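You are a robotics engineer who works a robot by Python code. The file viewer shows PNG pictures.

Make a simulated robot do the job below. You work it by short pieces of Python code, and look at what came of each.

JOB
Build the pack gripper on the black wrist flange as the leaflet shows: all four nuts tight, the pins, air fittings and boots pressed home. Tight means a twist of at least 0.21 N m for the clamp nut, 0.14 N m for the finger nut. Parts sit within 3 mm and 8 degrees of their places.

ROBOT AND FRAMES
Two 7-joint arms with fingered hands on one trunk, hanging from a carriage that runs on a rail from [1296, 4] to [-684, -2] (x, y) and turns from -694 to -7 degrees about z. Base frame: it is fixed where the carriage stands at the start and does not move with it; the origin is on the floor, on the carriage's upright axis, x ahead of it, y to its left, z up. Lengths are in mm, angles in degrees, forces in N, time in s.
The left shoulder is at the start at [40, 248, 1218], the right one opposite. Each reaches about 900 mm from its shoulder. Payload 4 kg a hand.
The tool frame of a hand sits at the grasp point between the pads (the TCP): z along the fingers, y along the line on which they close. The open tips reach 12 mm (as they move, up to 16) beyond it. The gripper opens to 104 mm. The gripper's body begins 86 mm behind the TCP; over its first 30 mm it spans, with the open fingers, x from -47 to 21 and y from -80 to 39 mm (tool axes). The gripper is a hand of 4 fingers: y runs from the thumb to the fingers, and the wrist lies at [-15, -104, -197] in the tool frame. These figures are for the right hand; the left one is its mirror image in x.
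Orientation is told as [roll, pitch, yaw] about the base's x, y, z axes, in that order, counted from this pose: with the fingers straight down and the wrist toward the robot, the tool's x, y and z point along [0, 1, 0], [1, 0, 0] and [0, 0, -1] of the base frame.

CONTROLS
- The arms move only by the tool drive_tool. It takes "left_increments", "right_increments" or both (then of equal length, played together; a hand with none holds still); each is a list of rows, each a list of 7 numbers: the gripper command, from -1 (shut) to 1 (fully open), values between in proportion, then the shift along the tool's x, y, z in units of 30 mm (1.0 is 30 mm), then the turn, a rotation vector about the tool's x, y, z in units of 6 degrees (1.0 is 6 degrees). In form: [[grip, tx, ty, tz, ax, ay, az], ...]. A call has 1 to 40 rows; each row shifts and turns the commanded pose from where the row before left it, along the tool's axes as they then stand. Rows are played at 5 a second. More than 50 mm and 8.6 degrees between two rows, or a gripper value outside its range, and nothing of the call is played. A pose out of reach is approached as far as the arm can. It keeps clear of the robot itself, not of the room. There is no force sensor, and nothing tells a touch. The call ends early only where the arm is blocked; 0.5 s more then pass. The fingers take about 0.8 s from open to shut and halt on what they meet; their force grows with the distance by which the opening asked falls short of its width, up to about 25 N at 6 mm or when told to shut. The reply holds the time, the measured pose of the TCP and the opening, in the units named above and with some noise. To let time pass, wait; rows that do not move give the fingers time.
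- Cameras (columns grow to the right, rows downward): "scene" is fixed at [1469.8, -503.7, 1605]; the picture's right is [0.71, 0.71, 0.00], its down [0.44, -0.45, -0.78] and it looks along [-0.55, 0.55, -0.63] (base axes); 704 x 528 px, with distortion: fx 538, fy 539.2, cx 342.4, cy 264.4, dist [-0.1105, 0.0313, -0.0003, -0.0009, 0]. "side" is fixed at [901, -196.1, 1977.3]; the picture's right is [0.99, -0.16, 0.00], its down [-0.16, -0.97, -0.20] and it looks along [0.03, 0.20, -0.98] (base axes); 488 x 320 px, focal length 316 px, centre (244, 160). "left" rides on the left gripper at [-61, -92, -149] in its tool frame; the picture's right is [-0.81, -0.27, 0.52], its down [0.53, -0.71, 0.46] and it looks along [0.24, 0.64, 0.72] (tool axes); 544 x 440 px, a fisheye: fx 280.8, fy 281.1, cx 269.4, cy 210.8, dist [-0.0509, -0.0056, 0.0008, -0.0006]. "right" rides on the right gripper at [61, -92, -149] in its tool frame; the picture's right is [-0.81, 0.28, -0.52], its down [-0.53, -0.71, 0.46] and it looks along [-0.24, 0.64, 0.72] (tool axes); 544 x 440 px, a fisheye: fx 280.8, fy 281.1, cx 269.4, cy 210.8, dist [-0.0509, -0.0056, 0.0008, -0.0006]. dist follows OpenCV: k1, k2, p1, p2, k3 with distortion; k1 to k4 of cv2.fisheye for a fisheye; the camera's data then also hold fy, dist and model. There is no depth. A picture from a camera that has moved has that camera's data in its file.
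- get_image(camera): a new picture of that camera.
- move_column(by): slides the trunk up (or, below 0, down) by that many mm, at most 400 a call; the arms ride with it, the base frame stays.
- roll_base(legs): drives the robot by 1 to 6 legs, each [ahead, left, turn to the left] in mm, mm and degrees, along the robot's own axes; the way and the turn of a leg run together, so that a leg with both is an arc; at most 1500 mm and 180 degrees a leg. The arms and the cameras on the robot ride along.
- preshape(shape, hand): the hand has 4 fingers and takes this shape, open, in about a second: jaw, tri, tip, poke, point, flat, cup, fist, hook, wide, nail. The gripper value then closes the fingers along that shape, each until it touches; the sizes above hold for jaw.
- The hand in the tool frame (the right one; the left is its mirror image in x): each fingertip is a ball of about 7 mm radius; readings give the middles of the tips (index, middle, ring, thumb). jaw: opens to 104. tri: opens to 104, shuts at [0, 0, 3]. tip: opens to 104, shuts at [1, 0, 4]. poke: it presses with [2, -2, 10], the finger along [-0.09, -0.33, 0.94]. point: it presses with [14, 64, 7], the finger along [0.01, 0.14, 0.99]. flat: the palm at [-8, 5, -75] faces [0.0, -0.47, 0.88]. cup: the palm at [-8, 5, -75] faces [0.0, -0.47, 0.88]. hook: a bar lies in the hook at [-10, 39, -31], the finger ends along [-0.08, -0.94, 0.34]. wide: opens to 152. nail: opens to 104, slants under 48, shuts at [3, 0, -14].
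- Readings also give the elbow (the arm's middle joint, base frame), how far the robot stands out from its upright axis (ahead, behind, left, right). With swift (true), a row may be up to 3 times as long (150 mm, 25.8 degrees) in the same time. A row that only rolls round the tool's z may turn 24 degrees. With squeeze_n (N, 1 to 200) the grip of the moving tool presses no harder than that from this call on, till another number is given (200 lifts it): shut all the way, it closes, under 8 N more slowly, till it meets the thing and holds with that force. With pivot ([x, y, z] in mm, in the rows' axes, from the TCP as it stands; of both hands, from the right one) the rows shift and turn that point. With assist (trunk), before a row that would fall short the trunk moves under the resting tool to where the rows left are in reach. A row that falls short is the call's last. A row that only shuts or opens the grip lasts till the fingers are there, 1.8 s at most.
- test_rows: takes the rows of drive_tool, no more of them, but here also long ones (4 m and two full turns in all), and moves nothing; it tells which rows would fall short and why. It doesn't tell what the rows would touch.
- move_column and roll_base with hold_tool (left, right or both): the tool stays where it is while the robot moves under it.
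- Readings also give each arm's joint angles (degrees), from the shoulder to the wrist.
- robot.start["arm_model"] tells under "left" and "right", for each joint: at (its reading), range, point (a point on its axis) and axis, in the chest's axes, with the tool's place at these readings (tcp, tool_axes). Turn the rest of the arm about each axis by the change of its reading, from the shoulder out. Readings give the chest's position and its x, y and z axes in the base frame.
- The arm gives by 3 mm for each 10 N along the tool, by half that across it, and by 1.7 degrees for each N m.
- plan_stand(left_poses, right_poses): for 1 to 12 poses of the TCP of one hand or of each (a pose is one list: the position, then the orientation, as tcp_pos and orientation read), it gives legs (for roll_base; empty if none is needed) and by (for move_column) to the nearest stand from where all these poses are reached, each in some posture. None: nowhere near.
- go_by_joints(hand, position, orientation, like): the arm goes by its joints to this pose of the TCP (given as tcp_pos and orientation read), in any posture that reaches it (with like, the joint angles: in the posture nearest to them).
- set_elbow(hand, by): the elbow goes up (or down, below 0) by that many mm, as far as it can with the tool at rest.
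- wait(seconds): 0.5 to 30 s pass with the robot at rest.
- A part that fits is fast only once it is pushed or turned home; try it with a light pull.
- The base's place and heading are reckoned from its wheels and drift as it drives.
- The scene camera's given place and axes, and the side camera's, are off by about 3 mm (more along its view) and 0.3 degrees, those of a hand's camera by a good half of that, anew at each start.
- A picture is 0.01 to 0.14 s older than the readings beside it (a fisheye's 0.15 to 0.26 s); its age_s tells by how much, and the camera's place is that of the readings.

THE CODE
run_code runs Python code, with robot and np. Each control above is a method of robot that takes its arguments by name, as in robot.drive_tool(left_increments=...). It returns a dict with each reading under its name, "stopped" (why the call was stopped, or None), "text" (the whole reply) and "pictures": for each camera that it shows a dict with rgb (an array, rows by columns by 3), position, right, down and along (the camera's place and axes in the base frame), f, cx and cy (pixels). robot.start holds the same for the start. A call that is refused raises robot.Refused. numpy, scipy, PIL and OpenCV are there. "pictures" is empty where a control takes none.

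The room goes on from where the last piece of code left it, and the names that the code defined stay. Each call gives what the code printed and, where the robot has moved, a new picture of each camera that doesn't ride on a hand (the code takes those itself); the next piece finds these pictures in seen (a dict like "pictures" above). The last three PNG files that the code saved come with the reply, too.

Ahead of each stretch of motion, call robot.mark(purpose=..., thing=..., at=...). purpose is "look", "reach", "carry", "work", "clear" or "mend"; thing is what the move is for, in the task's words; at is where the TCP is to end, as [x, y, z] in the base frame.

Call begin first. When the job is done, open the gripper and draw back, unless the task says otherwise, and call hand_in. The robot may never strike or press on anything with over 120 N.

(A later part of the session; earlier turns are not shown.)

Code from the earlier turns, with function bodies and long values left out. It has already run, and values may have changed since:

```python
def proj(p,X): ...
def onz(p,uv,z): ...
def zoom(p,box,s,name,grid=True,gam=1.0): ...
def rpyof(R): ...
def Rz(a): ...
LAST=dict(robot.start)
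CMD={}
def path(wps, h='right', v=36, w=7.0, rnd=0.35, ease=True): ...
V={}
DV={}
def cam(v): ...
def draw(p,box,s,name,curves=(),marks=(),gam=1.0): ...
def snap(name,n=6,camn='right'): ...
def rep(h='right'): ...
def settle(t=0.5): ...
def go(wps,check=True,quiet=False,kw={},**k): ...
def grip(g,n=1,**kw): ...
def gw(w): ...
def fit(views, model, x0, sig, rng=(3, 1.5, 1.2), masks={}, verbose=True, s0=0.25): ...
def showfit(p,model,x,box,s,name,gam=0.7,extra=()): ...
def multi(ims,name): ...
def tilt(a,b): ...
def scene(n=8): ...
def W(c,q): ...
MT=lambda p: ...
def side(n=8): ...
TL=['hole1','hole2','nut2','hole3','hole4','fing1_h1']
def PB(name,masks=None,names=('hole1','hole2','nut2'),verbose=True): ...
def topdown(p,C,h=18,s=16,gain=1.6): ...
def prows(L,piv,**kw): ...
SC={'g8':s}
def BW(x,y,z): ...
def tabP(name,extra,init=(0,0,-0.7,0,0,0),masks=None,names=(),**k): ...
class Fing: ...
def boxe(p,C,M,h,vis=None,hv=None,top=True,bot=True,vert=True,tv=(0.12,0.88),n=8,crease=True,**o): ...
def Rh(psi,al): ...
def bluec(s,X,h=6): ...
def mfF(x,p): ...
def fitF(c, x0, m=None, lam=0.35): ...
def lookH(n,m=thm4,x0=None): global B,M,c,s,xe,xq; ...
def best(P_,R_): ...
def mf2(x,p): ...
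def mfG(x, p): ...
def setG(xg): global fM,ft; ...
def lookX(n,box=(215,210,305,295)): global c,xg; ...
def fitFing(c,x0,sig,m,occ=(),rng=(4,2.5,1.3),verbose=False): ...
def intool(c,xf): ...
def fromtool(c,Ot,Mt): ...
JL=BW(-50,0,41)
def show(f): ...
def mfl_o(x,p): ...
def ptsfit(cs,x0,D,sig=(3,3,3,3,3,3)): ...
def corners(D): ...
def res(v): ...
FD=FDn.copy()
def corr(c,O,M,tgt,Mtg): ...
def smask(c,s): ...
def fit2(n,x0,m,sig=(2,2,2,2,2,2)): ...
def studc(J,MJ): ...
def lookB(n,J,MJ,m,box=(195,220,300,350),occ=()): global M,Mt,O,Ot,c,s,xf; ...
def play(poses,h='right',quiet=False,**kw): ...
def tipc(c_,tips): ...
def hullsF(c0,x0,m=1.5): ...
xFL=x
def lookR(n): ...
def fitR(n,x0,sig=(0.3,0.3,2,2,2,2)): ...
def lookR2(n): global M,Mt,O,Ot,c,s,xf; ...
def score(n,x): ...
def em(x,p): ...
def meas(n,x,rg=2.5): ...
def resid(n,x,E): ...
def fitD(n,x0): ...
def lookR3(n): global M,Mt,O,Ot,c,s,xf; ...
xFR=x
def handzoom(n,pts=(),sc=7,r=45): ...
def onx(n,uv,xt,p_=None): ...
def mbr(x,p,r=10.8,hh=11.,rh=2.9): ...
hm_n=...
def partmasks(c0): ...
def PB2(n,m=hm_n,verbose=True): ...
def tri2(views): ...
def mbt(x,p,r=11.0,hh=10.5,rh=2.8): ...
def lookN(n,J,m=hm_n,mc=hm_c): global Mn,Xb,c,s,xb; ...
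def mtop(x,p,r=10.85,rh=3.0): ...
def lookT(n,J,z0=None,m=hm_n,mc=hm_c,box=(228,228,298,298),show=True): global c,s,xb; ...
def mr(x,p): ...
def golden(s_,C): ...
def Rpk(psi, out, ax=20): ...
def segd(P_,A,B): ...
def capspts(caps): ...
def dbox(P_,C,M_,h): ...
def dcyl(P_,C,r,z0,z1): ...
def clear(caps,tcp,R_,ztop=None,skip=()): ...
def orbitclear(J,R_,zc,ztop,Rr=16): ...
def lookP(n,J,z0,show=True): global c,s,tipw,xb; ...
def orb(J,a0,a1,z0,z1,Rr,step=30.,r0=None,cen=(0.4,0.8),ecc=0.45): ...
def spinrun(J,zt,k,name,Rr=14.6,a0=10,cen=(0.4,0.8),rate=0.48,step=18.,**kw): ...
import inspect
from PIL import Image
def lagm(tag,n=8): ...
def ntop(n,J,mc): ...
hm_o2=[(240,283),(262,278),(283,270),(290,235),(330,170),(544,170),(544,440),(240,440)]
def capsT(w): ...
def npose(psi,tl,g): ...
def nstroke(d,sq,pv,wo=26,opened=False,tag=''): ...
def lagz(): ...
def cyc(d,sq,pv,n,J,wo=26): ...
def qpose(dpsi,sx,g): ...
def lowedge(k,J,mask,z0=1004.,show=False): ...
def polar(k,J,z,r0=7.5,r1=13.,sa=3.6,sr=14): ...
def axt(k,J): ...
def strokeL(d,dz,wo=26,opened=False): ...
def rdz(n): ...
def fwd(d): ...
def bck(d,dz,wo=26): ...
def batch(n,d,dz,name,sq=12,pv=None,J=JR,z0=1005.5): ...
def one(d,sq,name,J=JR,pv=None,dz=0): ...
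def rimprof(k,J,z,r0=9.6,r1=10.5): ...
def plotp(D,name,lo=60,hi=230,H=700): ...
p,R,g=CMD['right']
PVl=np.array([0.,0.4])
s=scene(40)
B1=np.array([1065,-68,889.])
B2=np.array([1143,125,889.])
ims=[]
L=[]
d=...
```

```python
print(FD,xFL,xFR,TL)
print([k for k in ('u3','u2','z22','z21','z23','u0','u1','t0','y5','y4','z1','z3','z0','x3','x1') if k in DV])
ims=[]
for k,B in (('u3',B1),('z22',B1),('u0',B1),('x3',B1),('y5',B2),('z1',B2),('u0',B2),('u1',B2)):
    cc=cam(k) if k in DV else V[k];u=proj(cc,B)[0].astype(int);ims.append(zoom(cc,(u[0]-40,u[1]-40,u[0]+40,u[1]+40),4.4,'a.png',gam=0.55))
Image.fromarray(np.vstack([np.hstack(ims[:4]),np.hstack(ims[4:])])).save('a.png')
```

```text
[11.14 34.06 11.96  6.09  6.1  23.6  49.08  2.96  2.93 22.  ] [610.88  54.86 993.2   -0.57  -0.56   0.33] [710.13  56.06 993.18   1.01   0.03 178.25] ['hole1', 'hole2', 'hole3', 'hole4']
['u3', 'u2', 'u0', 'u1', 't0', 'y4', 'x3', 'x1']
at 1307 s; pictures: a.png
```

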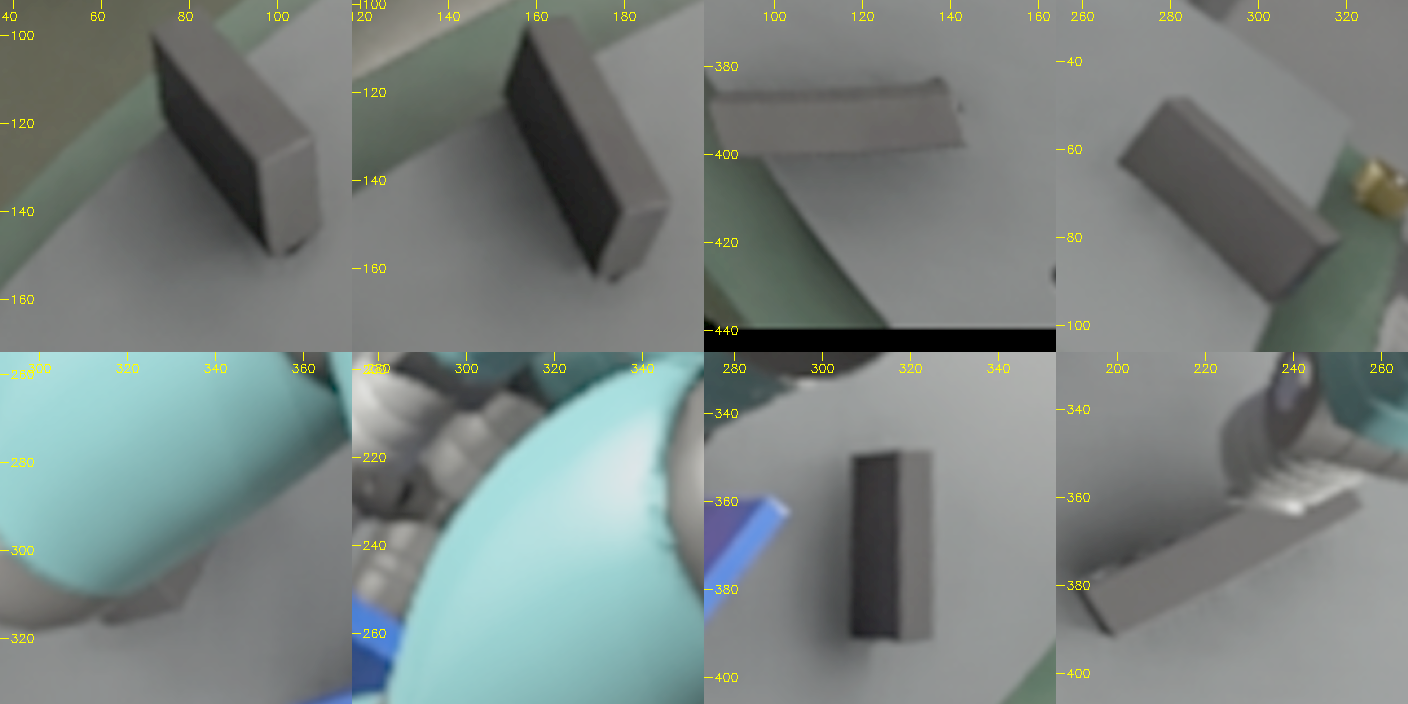

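```python
ZT=878.4
def mboot(x,p):
    # x: cx,cy,yaw,len,thick,height
    return boxe(p,[x[0],x[1],ZT+x[5]/2],Rz(x[2]),[x[3]/2,x[4]/2,x[5]/2],thr=2.5)
def initb(uvs):
    P_=np.array([onz(s,q,ZT+21) for q in uvs]);C=P_.mean(0);d=(P_[1]+P_[2]-P_[0]-P_[3])/2;return np.array([C[0],C[1],np.degrees(np.arctan2(d[1],d[0])),np.linalg.norm(d),np.linalg.norm(P_[0]-P_[3]),21])
x1=initb([(330.8,366.8),(358.3,356.9),(361,361.3),(333.4,371.2)]);x2=initb([(452.2,325.7),(460.6,346.6),(465.7,345.4),(457.3,324.8)]);print(x1,x2)
sg=[3,3,4,3,2,3]
xB1=fit([s],mboot,x1,sg,rng=(2,1.3,1));xB2=fit([s],mboot,x2,sg,rng=(2,1.3,1))
vs=[cam(k) for k in ('u3','u2','u1','x3')]
for v in vs: fit([v],mboot,xB1,[2,2,2,1,1,1],rng=(3,2,1.3))
xB1h=fit(vs,mboot,xB1,sg,rng=(3,2,1.3));xB2h=fit([cam('u0')],mboot,np.r_[xB2[:3],xB1h[3:]],[2,2,2,0.3,0.3,0.3],rng=(3,2,1.3))
ims=[]
for cc,x in ((vs[0],xB1h),(vs[3],xB1h),(cam('u0'),xB2h)):
    u=proj(cc,np.r_[x[:2],889])[0].astype(int);ims.append(showfit(cc,mboot,x,(u[0]-38,u[1]-40,u[0]+38,u[1]+40),6.2,'a.png',gam=0.55))
multi(ims,'a.png')
ims=[]
for x in (xB1,xB2):
    u=proj(s,np.r_[x[:2],889])[0].astype(int);ims.append(showfit(s,mboot,x,(u[0]-22,u[1]-20,u[0]+22,u[1]+20),15,'b.png',gam=0.55))
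multi(ims,'b.png')
```

```text
[1049.19  -68.54   69.94   52.23   10.65   21.  ] [1147.87  123.69  -37.6    52.24   10.18   21.  ]
fit [1049.41  -68.45   69.6    52.87   10.99   21.17] sd [0.35 0.36 0.93 0.41 0.48 0.64] n [8, 8, 8, 8, 4, 7, 8, 8, 4] med|r| [0.06, 0.09, 0.02, 0.1, 0.53, 0.34, 0.12, 0.05, 0.15]
fit [1147.97  123.68  -37.15   52.1    10.75   21.72] sd [0.3  0.45 0.63 0.62 0.39 0.59] n [8, 8, 8, 8, 8, 8, 8, 5, 8] med|r| [0.19, 0.06, 0.02, 0.09, 0.1, 0.17, 0.13, 0.52, 0.1]
fit [1049.71  -69.5    69.88   52.44   11.16   21.7 ] sd [0.33 0.4  0.26 0.4  0.19 0.37] n [7, 8, 8, 8, 3, 6, 8, 8, 8] med|r| [0.23, 0.1, 0.07, 0.17, 1.47, 0.08, 0.18, 0.06, 0.12]
fit [1049.92  -68.96   69.43   53.36   11.01   21.6 ] sd [0.25 0.3  0.29 0.53 0.17 0.36] n [8, 8, 8, 6, 7, 8, 8, 8, 7] med|r| [0.04, 0.1, 0.12, 1.05, 0.59, 0.07, 0.09, 0.23, 0.06]
fit [1049.63  -69.35   69.71   52.73   11.24   21.95] sd [0.35 0.47 0.35 0.44 0.26 0.64] n [6, 8, 8, 8, 5, 5, 8, 8, 8] med|r| [0.3, 0.15, 0.08, 0.19, 1.13, 0.08, 0.18, 0.16, 0.18]
fit [1051.72  -68.9    69.51   52.86   11.76   21.27] sd [0.5  0.13 0.82 0.28 0.57 0.22] n [8, 8, 8, 8, 8, 8, 8, 7, 7] med|r| [0.14, 0.03, 0.06, 0.32, 0.12, 0.2, 0.08, 0.1, 0.18]
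fit [1050.1   -68.84   69.65   52.71   11.05   22.04] sd [0.08 0.08 0.17 0.19 0.11 0.1 ] n [7, 8, 8, 8, 6, 6, 8, 8, 8, 8, 8, 8, 6, 6, 8, 8, 8, 7, 6, 7, 8, 8, 8, 8, 8, 8, 8, 8, 8, 8, 8, 8, 8, 8, 7, 7] med|r| [0.25, 0.16, 0.13, 0.61, 0.83, 0.1, 0.1, 0.22, 0.11, 0.17, 0.08, 0.25, 0.61, 0.64, 0.1, 0.17, 0.14, 0.11, 0.04, 0.05, 0.22, 0.63, 0.94, 0.25, 0.29, 0.18, 0.2, 0.41, 0.47, 0.07, 0.2, 0.14, 0.65, 0.04, 0.22, 0.19]
fit [1148.63  123.48  -37.43   52.86   10.9    21.91] sd [0.19 0.21 0.78 0.2  0.24 0.26] n [8, 8, 8, 8, 8, 8, 8] med|r| [0.21, 0.08, 0.37, 0.22, 0.09, 0.08, 0.24]
at 1307 s; pictures: a.png, b.png
```

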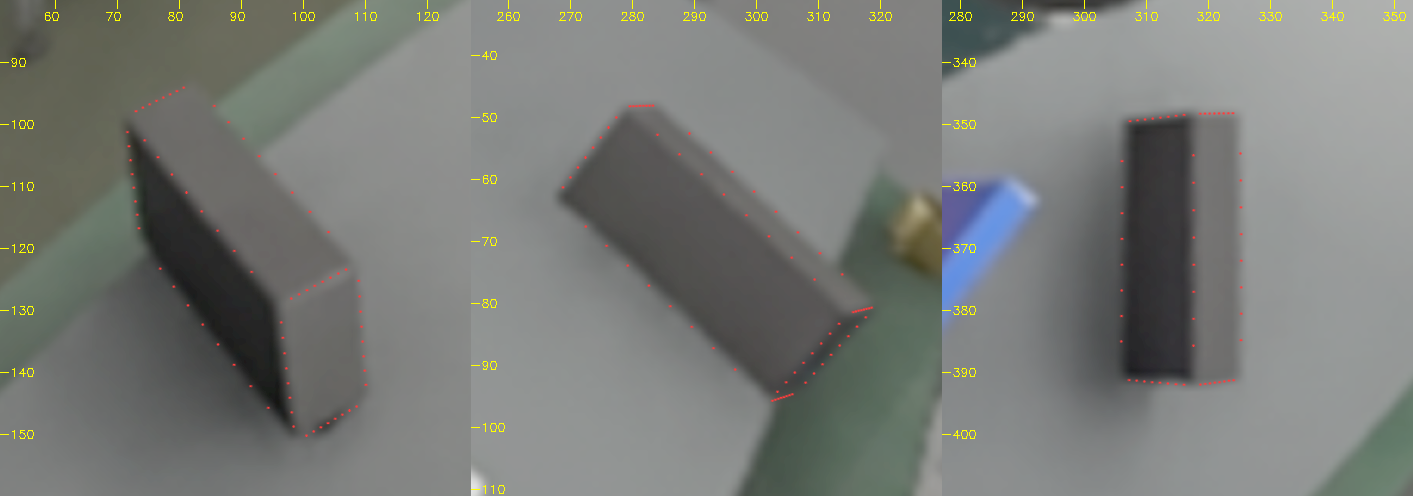

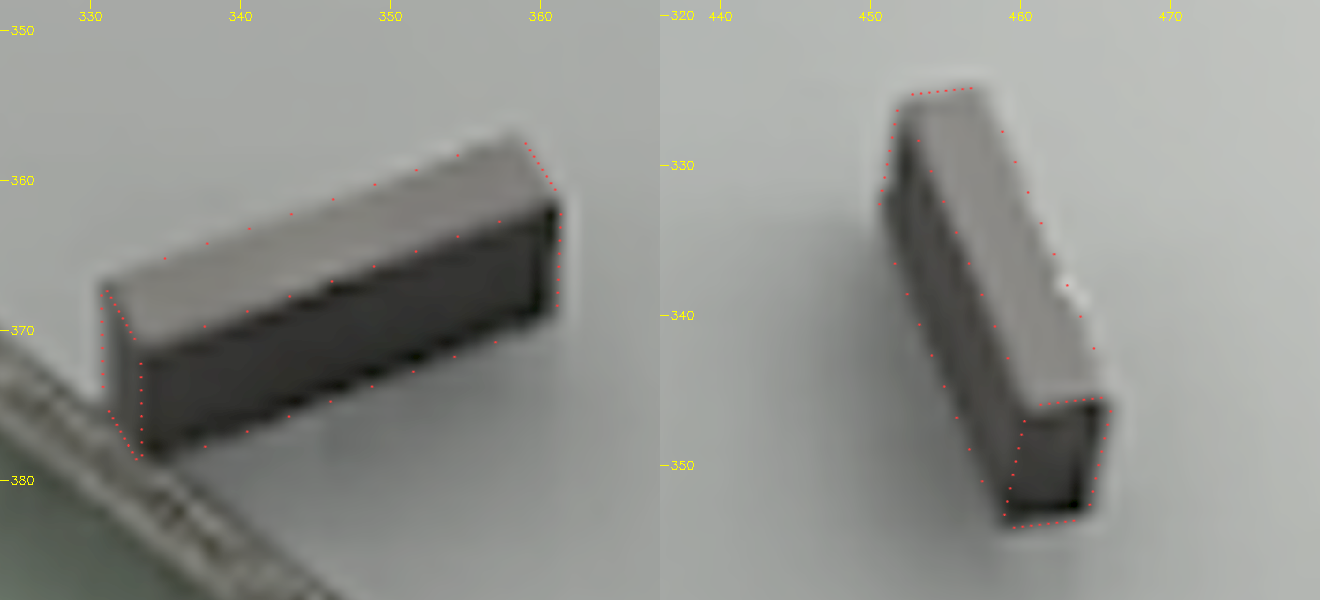

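```python
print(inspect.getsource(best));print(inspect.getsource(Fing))
for P_,psi in (([1050,-69,897.4],159.65),([1050,-69,897.4],-20.35),([1148.4,123.6,897.4],52.7),([1148.4,123.6,897.4],232.7),([648,55.3,1055],180.66),([648,55.3,1055],0.66),([674,55.6,1055],0.66),([674,55.6,1055],180.66),([674,55.6,1080],0.66)):
    try: print(P_,psi,best(P_,Rh(psi,0))[[0,1,2,3,4,5,6,10]].round(0))
    except Exception as e: print(P_,psi,e)
def mblade(x,p):
    # top centre x,y,z ; tilt x,y ; yaw ; thickness, length
    M=tilt(x[3],x[4])@Rz(x[5]);return boxe(p,np.array(x[:3])-M[:,2]*15,M,[x[6]/2,x[7]/2,15],bot=False,tv=(0.3,0.92),thr=2.5)
xbL0=np.r_[BW(-13,0,0)[:2],1042.3,0,0,0.66,6.1,47.2];xbR0=np.r_[BW(13,0,0)[:2],1042.3,0,0,0.66,6.1,47.2];print(xbL0,xbR0)
ims=[]
for k in ('b3','b12t','b14','b17'):
    cc=PB2(k,hm_n,verbose=False);ims.append(draw(cc,(110,170,290,350),2,'a.png',[q[0] for x in (xbL0,xbR0) for q in mblade(x,cc)],gam=0.7))
multi(ims,'a.png')
```

```text
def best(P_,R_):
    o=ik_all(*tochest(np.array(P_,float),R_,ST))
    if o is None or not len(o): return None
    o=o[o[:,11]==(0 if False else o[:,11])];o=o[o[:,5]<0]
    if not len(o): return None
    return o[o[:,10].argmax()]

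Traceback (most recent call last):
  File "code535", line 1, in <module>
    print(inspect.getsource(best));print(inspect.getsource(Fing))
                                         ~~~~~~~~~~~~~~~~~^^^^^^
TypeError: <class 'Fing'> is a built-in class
at 1307 s; pictures: none, as the robot has not moved
```

```python
for P_,psi in (([1050,-69,897.4],159.65),([1050,-69,897.4],-20.35),([1148.4,123.6,897.4],52.7),([1148.4,123.6,897.4],232.7),([648,55.3,1055],180.66),([648,55.3,1055],0.66),([674,55.6,1055],0.66),([674,55.6,1055],180.66),([674,55.6,1080],0.66)):
    try: print(P_,psi,best(P_,Rh(psi,0))[[0,1,2,3,4,5,6,10]].round(0))
    except Exception as e: print(P_,psi,e)
def mblade(x,p):
    # top centre x,y,z ; tilt x,y ; yaw ; thickness, length
    M=tilt(x[3],x[4])@Rz(x[5]);return boxe(p,np.array(x[:3])-M[:,2]*15,M,[x[6]/2,x[7]/2,15],bot=False,tv=(0.3,0.92),thr=2.5)
xbL0=np.r_[BW(-13,0,0)[:2],1042.3,0,0,0.66,6.1,47.2];xbR0=np.r_[BW(13,0,0)[:2],1042.3,0,0,0.66,6.1,47.2];print(xbL0,xbR0)
ims=[]
for k in ('b3','b12t','b16','b17'):
    cc=PB2(k,hm_n,verbose=False);ims.append(draw(cc,(110,170,290,350),3,'a.png',[q[0] for x in (xbL0,xbR0) for q in mblade(x,cc)],gam=0.7))
Image.fromarray(np.vstack([np.hstack(ims[:2]),np.hstack(ims[2:])])).save('a.png')
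```

```text
[1050, -69, 897.4] 159.65 [  12.   54.  -62.   86.   92.  -57. -113.   58.]
[1050, -69, 897.4] -20.35 [-25.  28. -33. 103. -31. -75. 110.  40.]
[1148.4, 123.6, 897.4] 52.7 [ 26.  41. -77.  84.  -1. -33.  68.  64.]
[1148.4, 123.6, 897.4] 232.7 'NoneType' object is not subscriptable
[648, 55.3, 1055] 180.66 [ 17.  21. -95. 119.  43. -72. -50.  43.]
[648, 55.3, 1055] 0.66 [-48.  -1. -71. 100. -80. -94. 107.  18.]
[674, 55.6, 1055] 0.66 [-46.   1. -70. 104. -78. -94. 104.  20.]
[674, 55.6, 1055] 180.66 [ 23.  24. -97. 121.  48. -68. -49.  47.]
[674, 55.6, 1080] 0.66 [-49.   1. -70. 107. -81. -94. 101.  17.]
[ 647.9    55.44 1042.3     0.      0.      0.66    6.1    47.2 ] [ 673.9    55.74 1042.3     0.      0.      0.66    6.1    47.2 ]
at 1307 s; pictures: a.png
```

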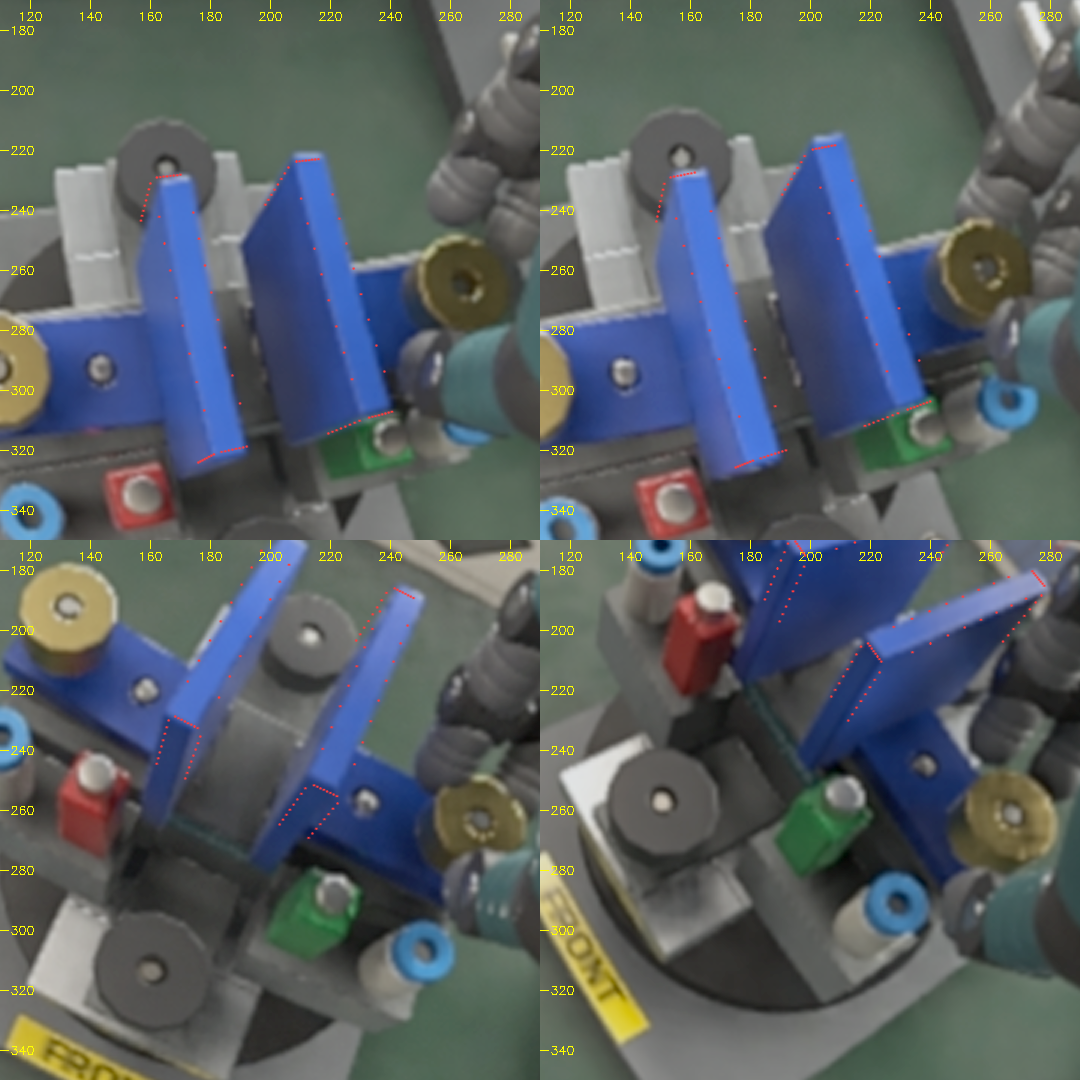

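```python
hm_h=[(240,272),(262,272),(252,240),(252,215),(290,160),(330,135),(544,170),(544,440),(440,440),(300,322),(270,318),(240,305)]
sgb=[1.5,1.5,1,1.5,1.5,3,0.05,0.1]
def fitblade(keys,x0,sg=sgb,other=None,verbose=True,m=None):
    vs=[PB2(k,hm_n,verbose=False) for k in keys]
    return fit(vs,mblade,x0,sg,rng=(3.5,2,1.3),masks={i:[hm_h if m is None else m] for i in range(len(vs))},verbose=verbose),vs
for ks in (['b3'],['b10t'],['b12t'],['b14'],['b16'],['b17']):
    print(ks,fitblade(ks,xbL0+[0,0,0,0,0,-2,0,0],verbose=False)[0][:6],fitblade(ks,xbR0+[0,0,0,0,0,-2,0,0],verbose=False)[0][:6])
xbR,vs=fitblade(['b12t','b14','b16','b17','b15'],xbR0+[0,0,0,0,0,-2,0,0])
xbL,vs2=fitblade(['b12t','b14','b16','b3','b10t'],xbL0+[0,0,0,0,0,-2,0,0])
ims=[draw(cc,(110,170,290,350),3,'a.png',[q[0] for x in (xbL,xbR) for q in mblade(x,cc)],gam=0.7) for cc in (vs[0],vs[2],vs[3])]
cc=PB2('b19',hm_n,verbose=False);ims.append(draw(cc,(200,240,380,420),3,'a.png',[q[0] for x in (xbL,xbR) for q in mblade(x,cc)],gam=0.7))
Image.fromarray(np.vstack([np.hstack(ims[:2]),np.hstack(ims[2:])])).save('a.png')
```

```text
['b3'] [ 647.98   54.6  1043.01   -0.     -0.24   -1.84] [ 673.2    55.11 1043.77    0.81    0.43   -0.25]
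['b10t'] [ 647.05   54.03 1043.26    1.14   -0.33   -4.03] [ 672.77   56.05 1043.74   -0.63   -0.05   -2.4 ]
['b12t'] [ 648.08   53.94 1043.1     0.27   -0.12   -3.7 ] [ 673.41   54.47 1043.39    0.03    0.4    -2.6 ]
['b14'] [ 647.6    55.19 1041.87    0.96   -0.43   -2.67] [ 673.44   56.85 1042.56    0.8     0.74   -1.72]
Traceback (most recent call last):
  File "code537", line 7, in <module>
    print(ks,fitblade(ks,xbL0+[0,0,0,0,0,-2,0,0],verbose=False)[0][:6],fitblade(ks,xbR0+[0,0,0,0,0,-2,0,0],verbose=False)[0][:6])
             ~~~~~~~~^^^^^^^^^^^^^^^^^^^^^^^^^^^^^^^^^^^^^^^^^^
  File "code537", line 5, in fitblade
    return fit(vs,mblade,x0,sg,rng=(3.5,2,1.3),masks={i:[hm_h if m is None else m] for i in range(len(vs))},verbose=verbose),vs
           ~~~^^^^^^^^^^^^^^^^^^^^^^^^^^^^^^^^^^^^^^^^^^^^^^^^^^^^^^^^^^^^^^^^^^^^^^^^^^^^^^^^^^^^^^^^^^^^^^^^^^^^^^^^^^^^^^
  File "code33", line 38, in fit
    s=least_squares(f,x,x_scale=np.minimum(sig,1));x=s.x
  File "code33", line 35, in f
    e,n,okk=E[j];j+=1;r.append((((proj(p,X)-e)*n).sum(1))[okk])
            ~^^^
IndexError: list index out of range
at 1307 s; pictures: none, as the robot has not moved
```

```python
def Blade(x0):
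    M0=tilt(x0[3],x0[4])@Rz(x0[5]);C0=np.array(x0[:3])-M0[:,2]*15
    def m(x,p):
        M=tilt(x[3],x[4])@Rz(x[5]);return boxe(p,np.array(x[:3])-M[:,2]*15,M,[x[6]/2,x[7]/2,15],vis=M0.T@(p['position']-C0),hv=np.array([3.05,23.6,15]),bot=False,tv=(0.3,0.92),thr=2.5)
    return m
def fitblade(keys,x0,sg=sgb,verbose=True,m=None):
    vs=[PB2(k,hm_n,verbose=False) for k in keys]
    return fit(vs,Blade(x0),x0,sg,rng=(3.5,2,1.3),masks={i:[hm_h if m is None else m] for i in range(len(vs))},verbose=verbose),vs
for ks in (['b12'],['b15'],['b16'],['b17']):
    print(ks,fitblade(ks,xbL0+[0,0,0,0,0,-2,0,0],verbose=False)[0][:6],fitblade(ks,xbR0+[0,0,0,0,0,-2,0,0],verbose=False)[0][:6])
xbR,vs=fitblade(['b12t','b14','b16','b17','b15'],xbR0+[0,0,0,0,0,-2,0,0])
xbL,vs2=fitblade(['b12t','b14','b16','b3','b10t'],xbL0+[0,0,0,0,0,-2,0,0])
ims=[draw(cc,(110,170,290,350),3,'a.png',[q[0] for x in (xbL,xbR) for q in mblade(x,cc)],gam=0.7) for cc in (vs[0],vs[2],vs[3])]
cc=PB2('b19',hm_n,verbose=False);ims.append(draw(cc,(200,240,380,420),3,'a.png',[q[0] for x in (xbL,xbR) for q in mblade(x,cc)],gam=0.7))
Image.fromarray(np.vstack([np.hstack(ims[:2]),np.hstack(ims[2:])])).save('a.png')
```

```text
['b12'] [ 647.52   54.   1041.8    -0.31    0.77   -2.92] [ 673.76   56.34 1042.4     0.62   -0.16   -1.63]
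['b15'] [ 647.62   54.2  1041.84   -0.08    0.18   -1.77] [ 673.75   56.33 1042.39    0.73   -0.38   -1.69]
['b16'] [ 647.9    55.31 1042.32    1.16   -0.37   -3.17] [ 674.17   57.04 1042.58    0.85   -0.41   -2.23]
['b17'] [ 647.44   54.24 1041.76   -0.31    1.13   -2.88] [ 673.69   56.5  1042.31    0.65   -0.42   -1.76]
fit [ 673.9    56.27 1042.87    1.36   -0.51   -2.21    6.05   47.22] sd [0.05 0.1  0.12 0.25 0.33 0.16 0.04 0.09] n [6, 8, 8, 8, 2, 0, 8, 8, 8, 8, 3, 4, 8, 5, 8, 5, 2, 6, 8, 0, 8, 7, 7, 0, 8, 8, 2, 8, 7, 8, 0, 8, 7] med|r| [0.97, 0.66, 0.5, 0.12, 0.57, None, 0.09, 0.9, 1.08, 0.25, 0.72, 0.93, 0.46, 1.19, 0.27, 0.91, 0.15, 0.22, 0.2, None, 0.12, 0.16, 0.27, None, 0.12, 0.28, 0.8, 0.25, 0.14, 0.3, None, 0.2, 0.36]
fit [ 647.88   54.6  1043.05   -0.17   -0.01   -2.43    6.04   47.26] sd [0.05 0.07 0.15 0.28 0.31 0.14 0.04 0.09] n [8, 3, 8, 7, 0, 0, 8, 8, 8, 8, 8, 8, 7, 8, 8, 7, 5, 8, 8, 8, 8, 8, 8, 8, 4, 4, 8, 0, 3, 2, 8] med|r| [1.03, 1.09, 0.27, 0.47, None, None, 0.06, 0.49, 0.35, 0.4, 0.2, 0.18, 0.48, 0.7, 0.16, 0.23, 1.23, 0.07, 0.75, 0.81, 0.09, 0.33, 0.25, 0.21, 0.53, 0.17, 0.79, None, 1.25, 0.99, 0.27]
at 1307 s; pictures: a.png
```

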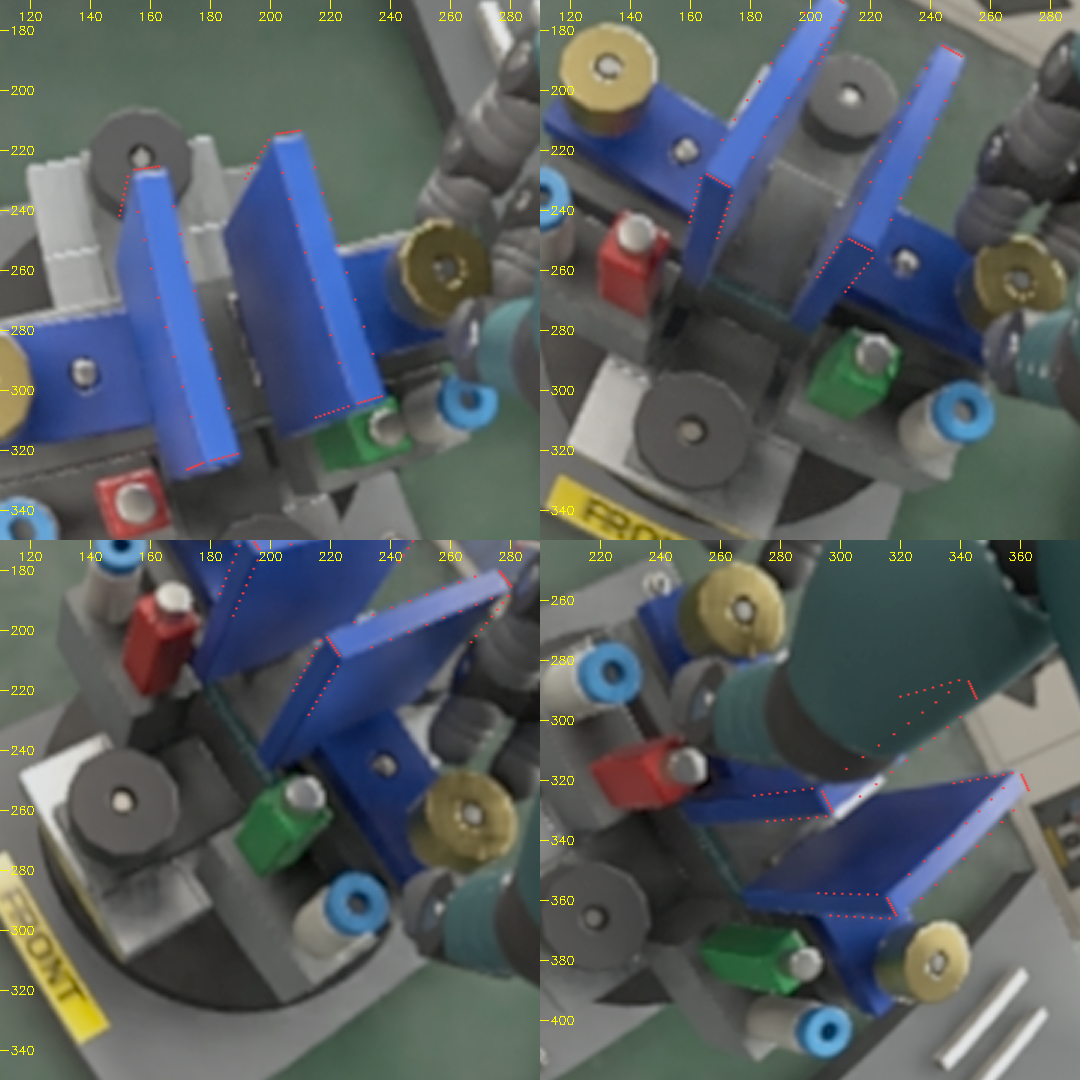

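```python
xbL=np.array([647.6,54.3,1042.3,0,0,-2.4,6.1,47.2]);xbR=np.array([673.8,56.4,1042.4,0.5,-0.3,-1.8,6.1,47.2])
p,R,g=CMD['right'];RB1=Rh(159.65,0);g0=gw(26)
hov=np.array([1050.0,-69.5,926.])
wp=[(p+[-0.5,0,16],R,g0),(p+[-1,0,46],R,g0),(p+[30,-8,66],Rh(98,0),g0),(np.array([800,10,1070.]),Rh(122,0),g0),(np.array([1010,-58,990.]),Rh(153,0),g0),(hov+[0,0,22],RB1,g0),(hov,RB1,g0)]
ps=path(wp,v=32,w=6.5)
print(len(ps),[min(v[0] for k,v in clear(capsT(27),q[0]+[0.5,2.5,0],q[1],1015.5).items() if k!='nutL' or i>0) for i,q in enumerate(ps[:9])])
robot.mark(purpose='reach',thing='first black boot',at=[1050,-69,897.4])
play([(p+[-0.3,0,5],R,g0),(p+[-0.5,0,14],R,g0)],quiet=True)
go(wp[1:],v=32,w=6.5,quiet=True);settle(0.7);rep()
snap('c0',8);s=scene(20);SC['c0']=s
c=cam('c0') if 'c0' in DV else V['c0']
draw(c,(150,170,400,420),3.4,'a.png',[q[0] for q in mboot(xB1h,c)],gam=0.6);
```

```text
19 [15.5, 19.7, 22.6, 24.0, 23.6, 40.0, 52.8, 70.1, 87.0]
t 1312.6 tcp [1050.69  -67.73  929.34] rpy [  0.03   0.08 159.44] err [0.69 1.77 3.34] [-0.05 -0.07 -0.21] w 26.8 q [23.6, 60.8, -76.8, 93.2, 98.3, -51.4, -110.2] Lelb [713.3, 366.2, 1284.0] chest z 1539.6
  tips [[9.5, 19.6, 3.1], [-9.5, 20.2, 3.7], [-25.4, -7.0, -55.4], [0.1, -20.8, 2.9]]
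at 1313 s; pictures: scene, side, a.png
```

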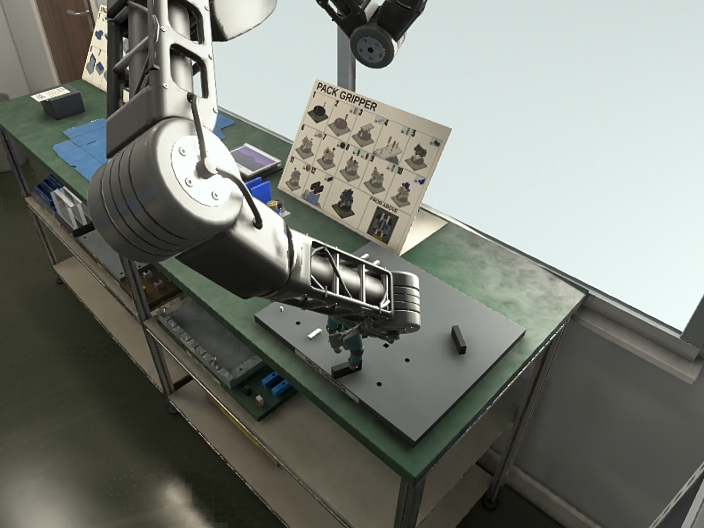

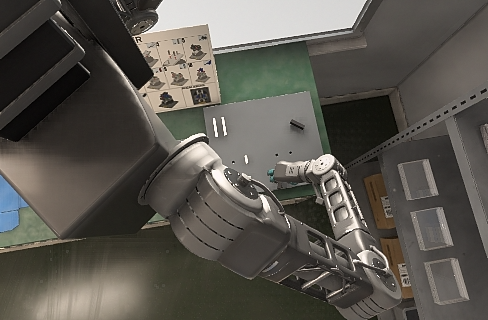

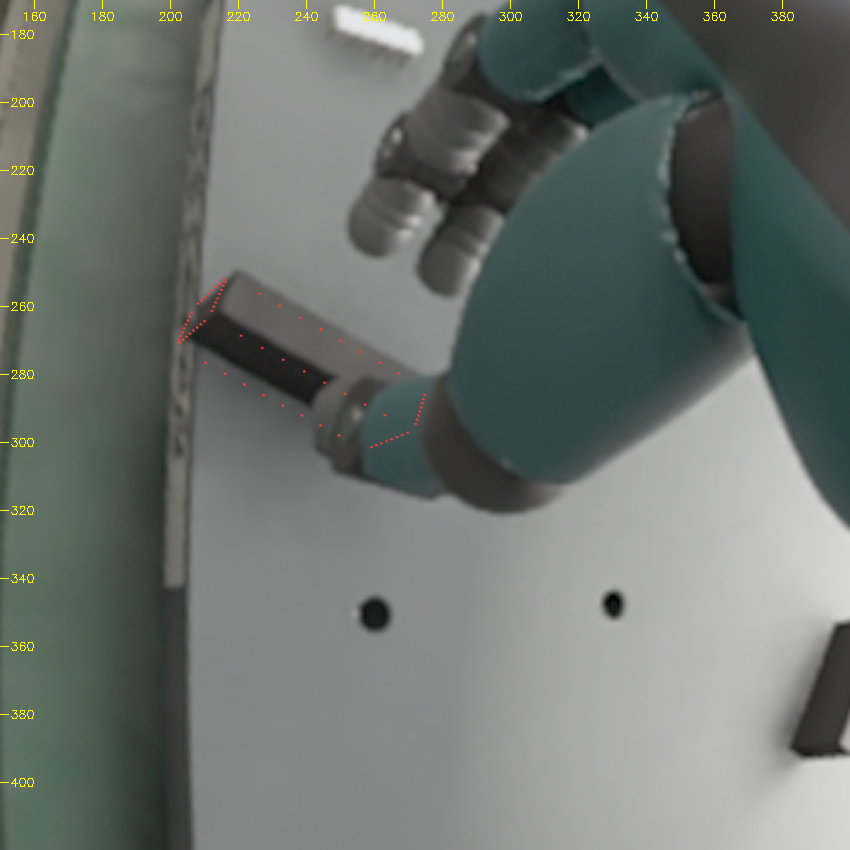

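```python
hm_b=[(240,282),(262,278),(280,276),(272,250),(250,240),(252,215),(290,160),(330,135),(544,170),(544,330),(400,335),(360,280),(315,320),(270,322),(240,308)]
c=tabP('c0',MT,masks=[hm_b],names=TL,init=(0,0,-1,0,0,0))
def Boot(x0,D=(52.7,11.,22.)):
    # x: centre xyz, tilt x,y, yaw (long axis)
    M0=tilt(x0[3],x0[4])@Rz(x0[5]);C0=np.array(x0[:3]);h=np.array(D)/2
    def m(x,p): return boxe(p,x[:3],tilt(x[3],x[4])@Rz(x[5]),h,vis=M0.T@(p['position']-C0),hv=h,thr=2.0,n=10)
    return m
x0=np.r_[xB1h[:2],ZT+11,0,0,xB1h[2]]
xo=fit([c],Boot(x0),x0,[2,2,0.3,0.1,0.1,2],rng=(3,2,1.3),masks={0:[hm_b]})
print(c['tcp'],rpyof(c['R']),'boot in tool',c['R'].T@(xo[:3]-c['tcp']),'cmd',CMD['right'][0])
draw(c,(180,220,320,330),7,'a.png',[q[0] for q in Boot(x0)(xo,c)],gam=0.6);
```

```text
c0 dv [-0.12 -2.05 -1.61  0.01  0.02 -0.02] sd [0.22 0.1  0.23] edges 89 0.11 pts {'hole1': (0.1, 0.3), 'hole4': (0.1, -0.0)} tcp [1050.57  -69.77  927.73] rpy [  0.02   0.06 159.42]
fit [1049.77  -68.99  889.36    0.01    0.01   68.84] sd [0.17 0.15 0.3  0.1  0.1  0.55] n [9, 6, 7, 0, 7, 9, 0, 10, 8] med|r| [0.25, 0.3, 0.18, None, 0.05, 0.41, None, 0.12, 0.19]
[1050.57  -69.77  927.73] [  0.02   0.06 159.42] boot in tool [-0.47  1.07 38.37] cmd [1050.   -69.5  926. ]
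at 1313 s; pictures: a.png
```

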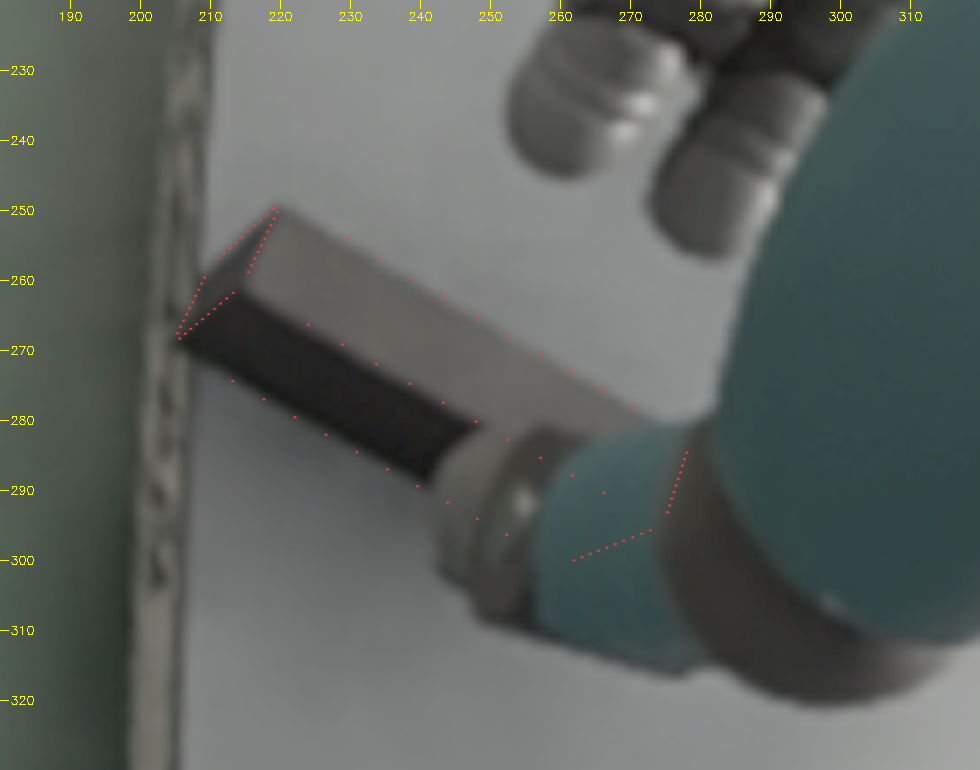

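```python
p,R,g=CMD['right'];d=c['R']@np.array([-0.47-0.3,1.07+0.8,0]);d[2]=0
play([(p+d*0.6+[0,0,-7],R,gw(25)),(p+d+[0,0,-18],R,gw(23)),(p+d+[0,0,-26.5],R,gw(20)),(p+d+[0,0,-30.5],R,gw(19))],quiet=True,squeeze_n=200);settle(0.6)
snap('c1',8)
hm_b2=[(240,278),(262,274),(280,272),(272,256),(250,250),(252,215),(290,160),(330,135),(544,170),(544,330),(400,335),(360,280),(315,320),(270,322),(240,308)]
c=tabP('c1',MT,masks=[hm_b2],names=TL,init=DV['c0'])
xo=fit([c],Boot(x0),xo,[1,1,0.3,0.1,0.1,1],rng=(3,2,1.3),masks={0:[hm_b2]})
print(c['tcp'],rpyof(c['R']),'boot in tool',c['R'].T@(xo[:3]-c['tcp']),'cmd',CMD['right'][0],LAST['right_fingertips'])
draw(c,(190,205,330,320),7,'a.png',[q[0] for q in Boot(x0)(xo,c)],gam=0.6);
```

```text
c1 dv [-0.93 -0.28 -0.49  0.04  0.08 -0.08] sd [0.21 0.11 0.21] edges 85 0.11 pts {'hole1': (0.1, 0.2), 'hole3': (0.8, 1.5), 'hole4': (0.0, -0.2)} tcp [1048.39  -68.57  897.82] rpy [  0.14   0.13 159.41]
fit [1049.78  -68.96  889.35    0.01    0.02   68.75] sd [0.21 0.16 0.29 0.1  0.1  0.56] n [1, 6, 4, 0, 7, 7, 0, 10, 10] med|r| [0.27, 0.18, 0.15, None, 0.2, 0.32, None, 0.09, 0.17]
[1048.39  -68.57  897.82] [  0.14   0.13 159.41] boot in tool [-0.14 -1.42  8.47] cmd [1048.52  -68.12  895.5 ] [[8.1, 16.2, 4.1], [-8.5, 16.3, 4.6], [-25.4, -7.0, -55.4], [0.5, -17.7, 3.6]]
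at 1314 s; pictures: scene, side, a.png
```

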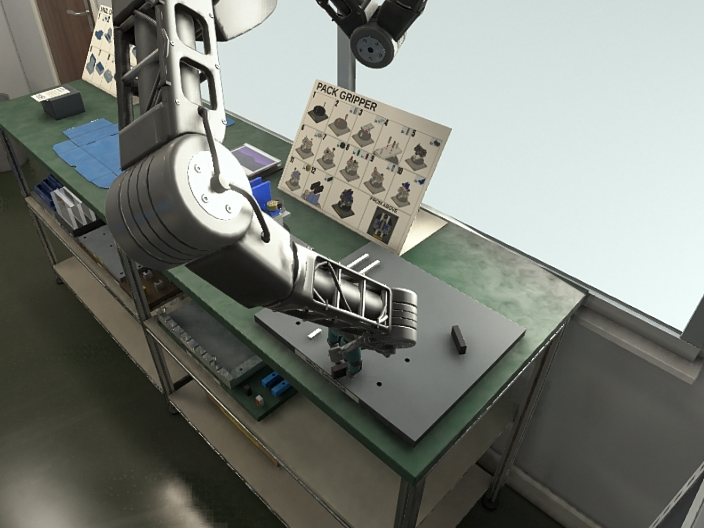

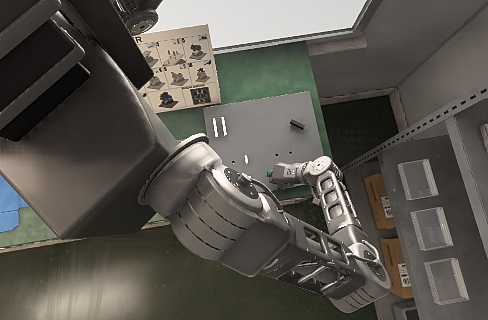

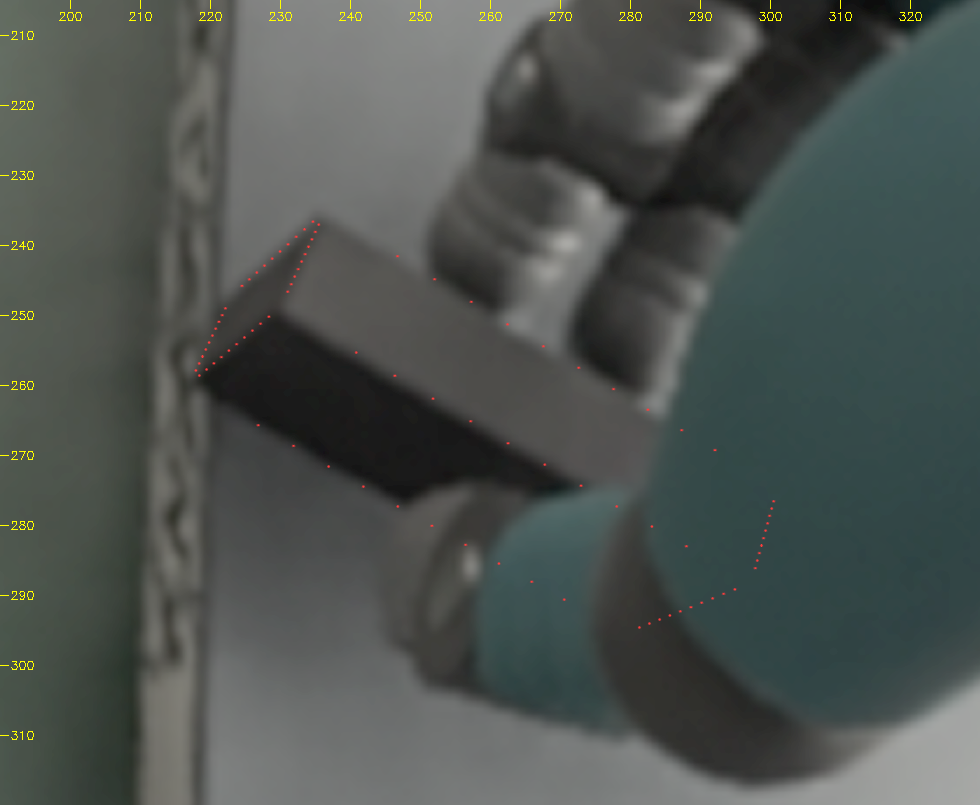

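```python
robot.mark(purpose='carry',thing='first black boot',at=[648,54,1075])
GB=gw(6.5)
grip(GB,2,squeeze_n=7);settle(0.6);print(LAST['right_grip_width'],LAST['right_fingertips'])
p,R,g=CMD['right'];play([(p+[0,0,z],R,g) for z in (4,12,20,24)],quiet=True);settle(0.6)
snap('c2',8);s=scene(20);SC['c2']=s
hm_g=[(244,272),(262,268),(280,268),(272,258),(250,254),(250,215),(290,160),(330,135),(544,170),(544,330),(400,335),(360,280),(315,318),(270,315),(243,300)]
bootm=[(212,258),(234,230),(300,268),(285,300)]
c=tabP('c2',MT,masks=[hm_g,bootm],names=['hole1','hole4'],init=DV['c1'])
bt=np.array([-0.14,-1.0,8.47])
def bootx0(c,bt):
    return np.r_[W(c,bt),0,0,rpyof(c['R'])[2]-90]
x0=bootx0(c,bt);xo=fit([c],Boot(x0),x0,[1,1,0.7,4,4,2],rng=(3,2,1.3),masks={0:[hm_g]})
Mo=tilt(xo[3],xo[4])@Rz(xo[5]);print('boot in tool',c['R'].T@(xo[:3]-c['tcp']),'axes in tool',(c['R'].T@Mo).round(3).tolist(),LAST['right_grip_width'],LAST['right_fingertips'])
u=proj(s,xo[:3])[0].astype(int)
multi([draw(c,(200,215,310,320),7,'a.png',[q[0] for q in Boot(x0)(xo,c)],gam=0.6),draw(s,(u[0]-22,u[1]-26,u[0]+22,u[1]+22),15,'a.png',[q[0] for q in Boot(x0)(xo,s)],gam=0.55)],'a.png')
```

```text
10.4 [[7.4, 10.2, 4.6], [-8.3, 9.4, 3.1], [-25.3, -4.4, -64.8], [1.3, -11.9, 1.7]]
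c2 dv [-1.57 -0.29 -2.53  0.06  0.05 -0.06] sd [0.21 0.1  0.22] edges 85 0.09 pts {'hole1': (0.1, 0.2), 'hole4': (0.1, -0.1)} tcp [1048.83  -67.98  920.94] rpy [  0.11   0.1  159.39]
fit [1050.65  -68.48  912.17   -0.03    1.64   69.98] sd [0.34 0.27 0.64 0.51 0.7  0.7 ] n [1, 4, 4, 0, 7, 10, 0, 10, 8] med|r| [0.25, 0.17, 0.08, None, 0.06, 0.16, None, 0.11, 0.12]
boot in tool [-0.19 -1.86  8.77] axes in tool [[-1.0, 0.01, -0.009], [0.011, 1.0, -0.028], [0.008, -0.028, -1.0]] 10.4 [[7.4, 10.2, 4.6], [-8.3, 9.4, 3.1], [-25.2, -4.2, -65.9], [1.3, -11.9, 1.7]]
at 1318 s; pictures: scene, side, a.png
```

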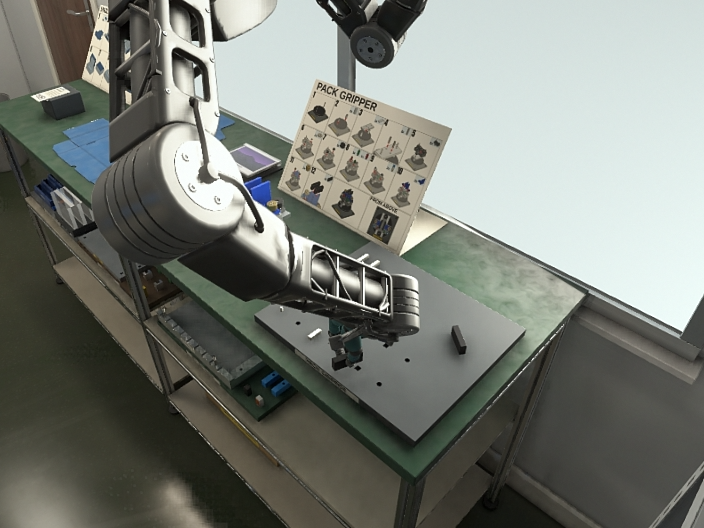

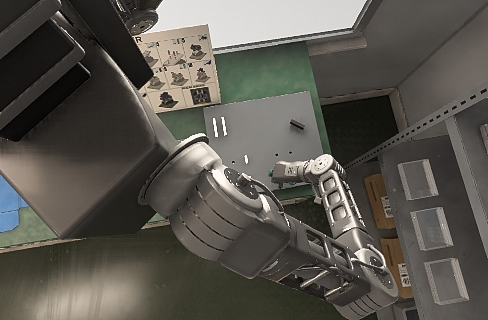

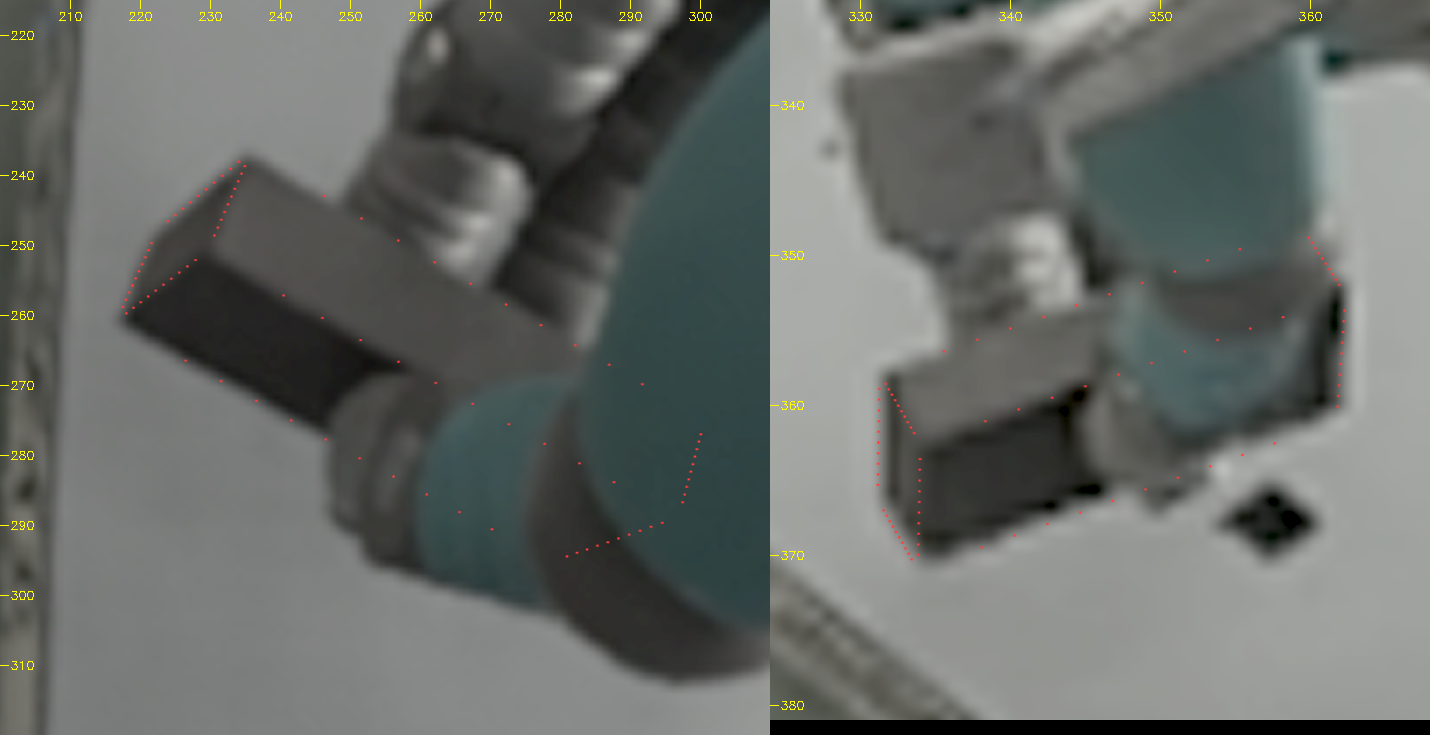

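```python
bt=c['R'].T@(xo[:3]-c['tcp']);Mt=c['R'].T@Mo
p,R,g=CMD['right'];RL_=Rh(177.3,0)
off=np.array([0.6,2.0,0.6])
hov=np.r_[xbL[:2],1042.3+8+11]-RL_@bt-off;print(hov)
wp=[(p+[-10,3,60],Rh(161,0),g),(np.array([930,-28,1062.]),Rh(166,0),g),(np.array([760,25,1095.]),Rh(174,0),g),(hov+[12,-3,20],RL_,g),(hov+[0,0,9],RL_,g),(hov,RL_,g)]
go(wp,v=30,w=6,quiet=True);settle(0.8);rep()
snap('c3',8);s=scene(20);SC['c3']=s
c=PB('c3',masks=[hm_g,bootm]+partmasks(cam('c3')),names=()) if 'c3' in DV else PB2('c3',hm_g)
x0=bootx0(c,bt);xo=fit([c],Boot(x0),x0,[1,1,0.5,3,3,2],rng=(3,2,1.3),masks={0:[hm_g]})
draw(c,(150,190,330,370),5,'a.png',[q[0] for q in Boot(x0)(xo,c)]+[(q[0],(255,255,0)) for x in (xbL,xbR) for q in mblade(x,c)],gam=0.6);
```

```text
[ 645.13   52.2  1069.47]
t 1323.0 tcp [ 646.08   54.38 1071.3 ] rpy [  0.14  -0.03 176.86] err [0.95 2.19 1.83] [-0.14  0.04 -0.44] w 10.1 q [18.5, 21.8, -96.3, 123.0, 40.9, -71.0, -43.0] Lelb [710.5, 362.5, 1286.4] chest z 1539.9
  tips [[9.2, 9.7, 4.0], [-9.1, 10.1, 3.2], [-25.2, -4.2, -65.9], [1.3, -11.9, 1.7]]
c3 dv [-1.75 -0.85 -0.82 -0.    0.01  0.01] sd [0.24 0.16 0.34] edges 278 0.2 pts {} tcp [ 644.33   53.53 1070.48] rpy [  0.14  -0.05 176.87]
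fit [ 645.96   53.61 1061.76   -0.06    0.17   89.14] sd [0.34 0.14 0.48 0.38 0.75 0.73] n [1, 4, 4, 0, 8, 10, 0, 10, 7] med|r| [0.13, 0.13, 0.14, None, 0.05, 0.03, None, 0.23, 0.2]
at 1323 s; pictures: scene, side, a.png
```

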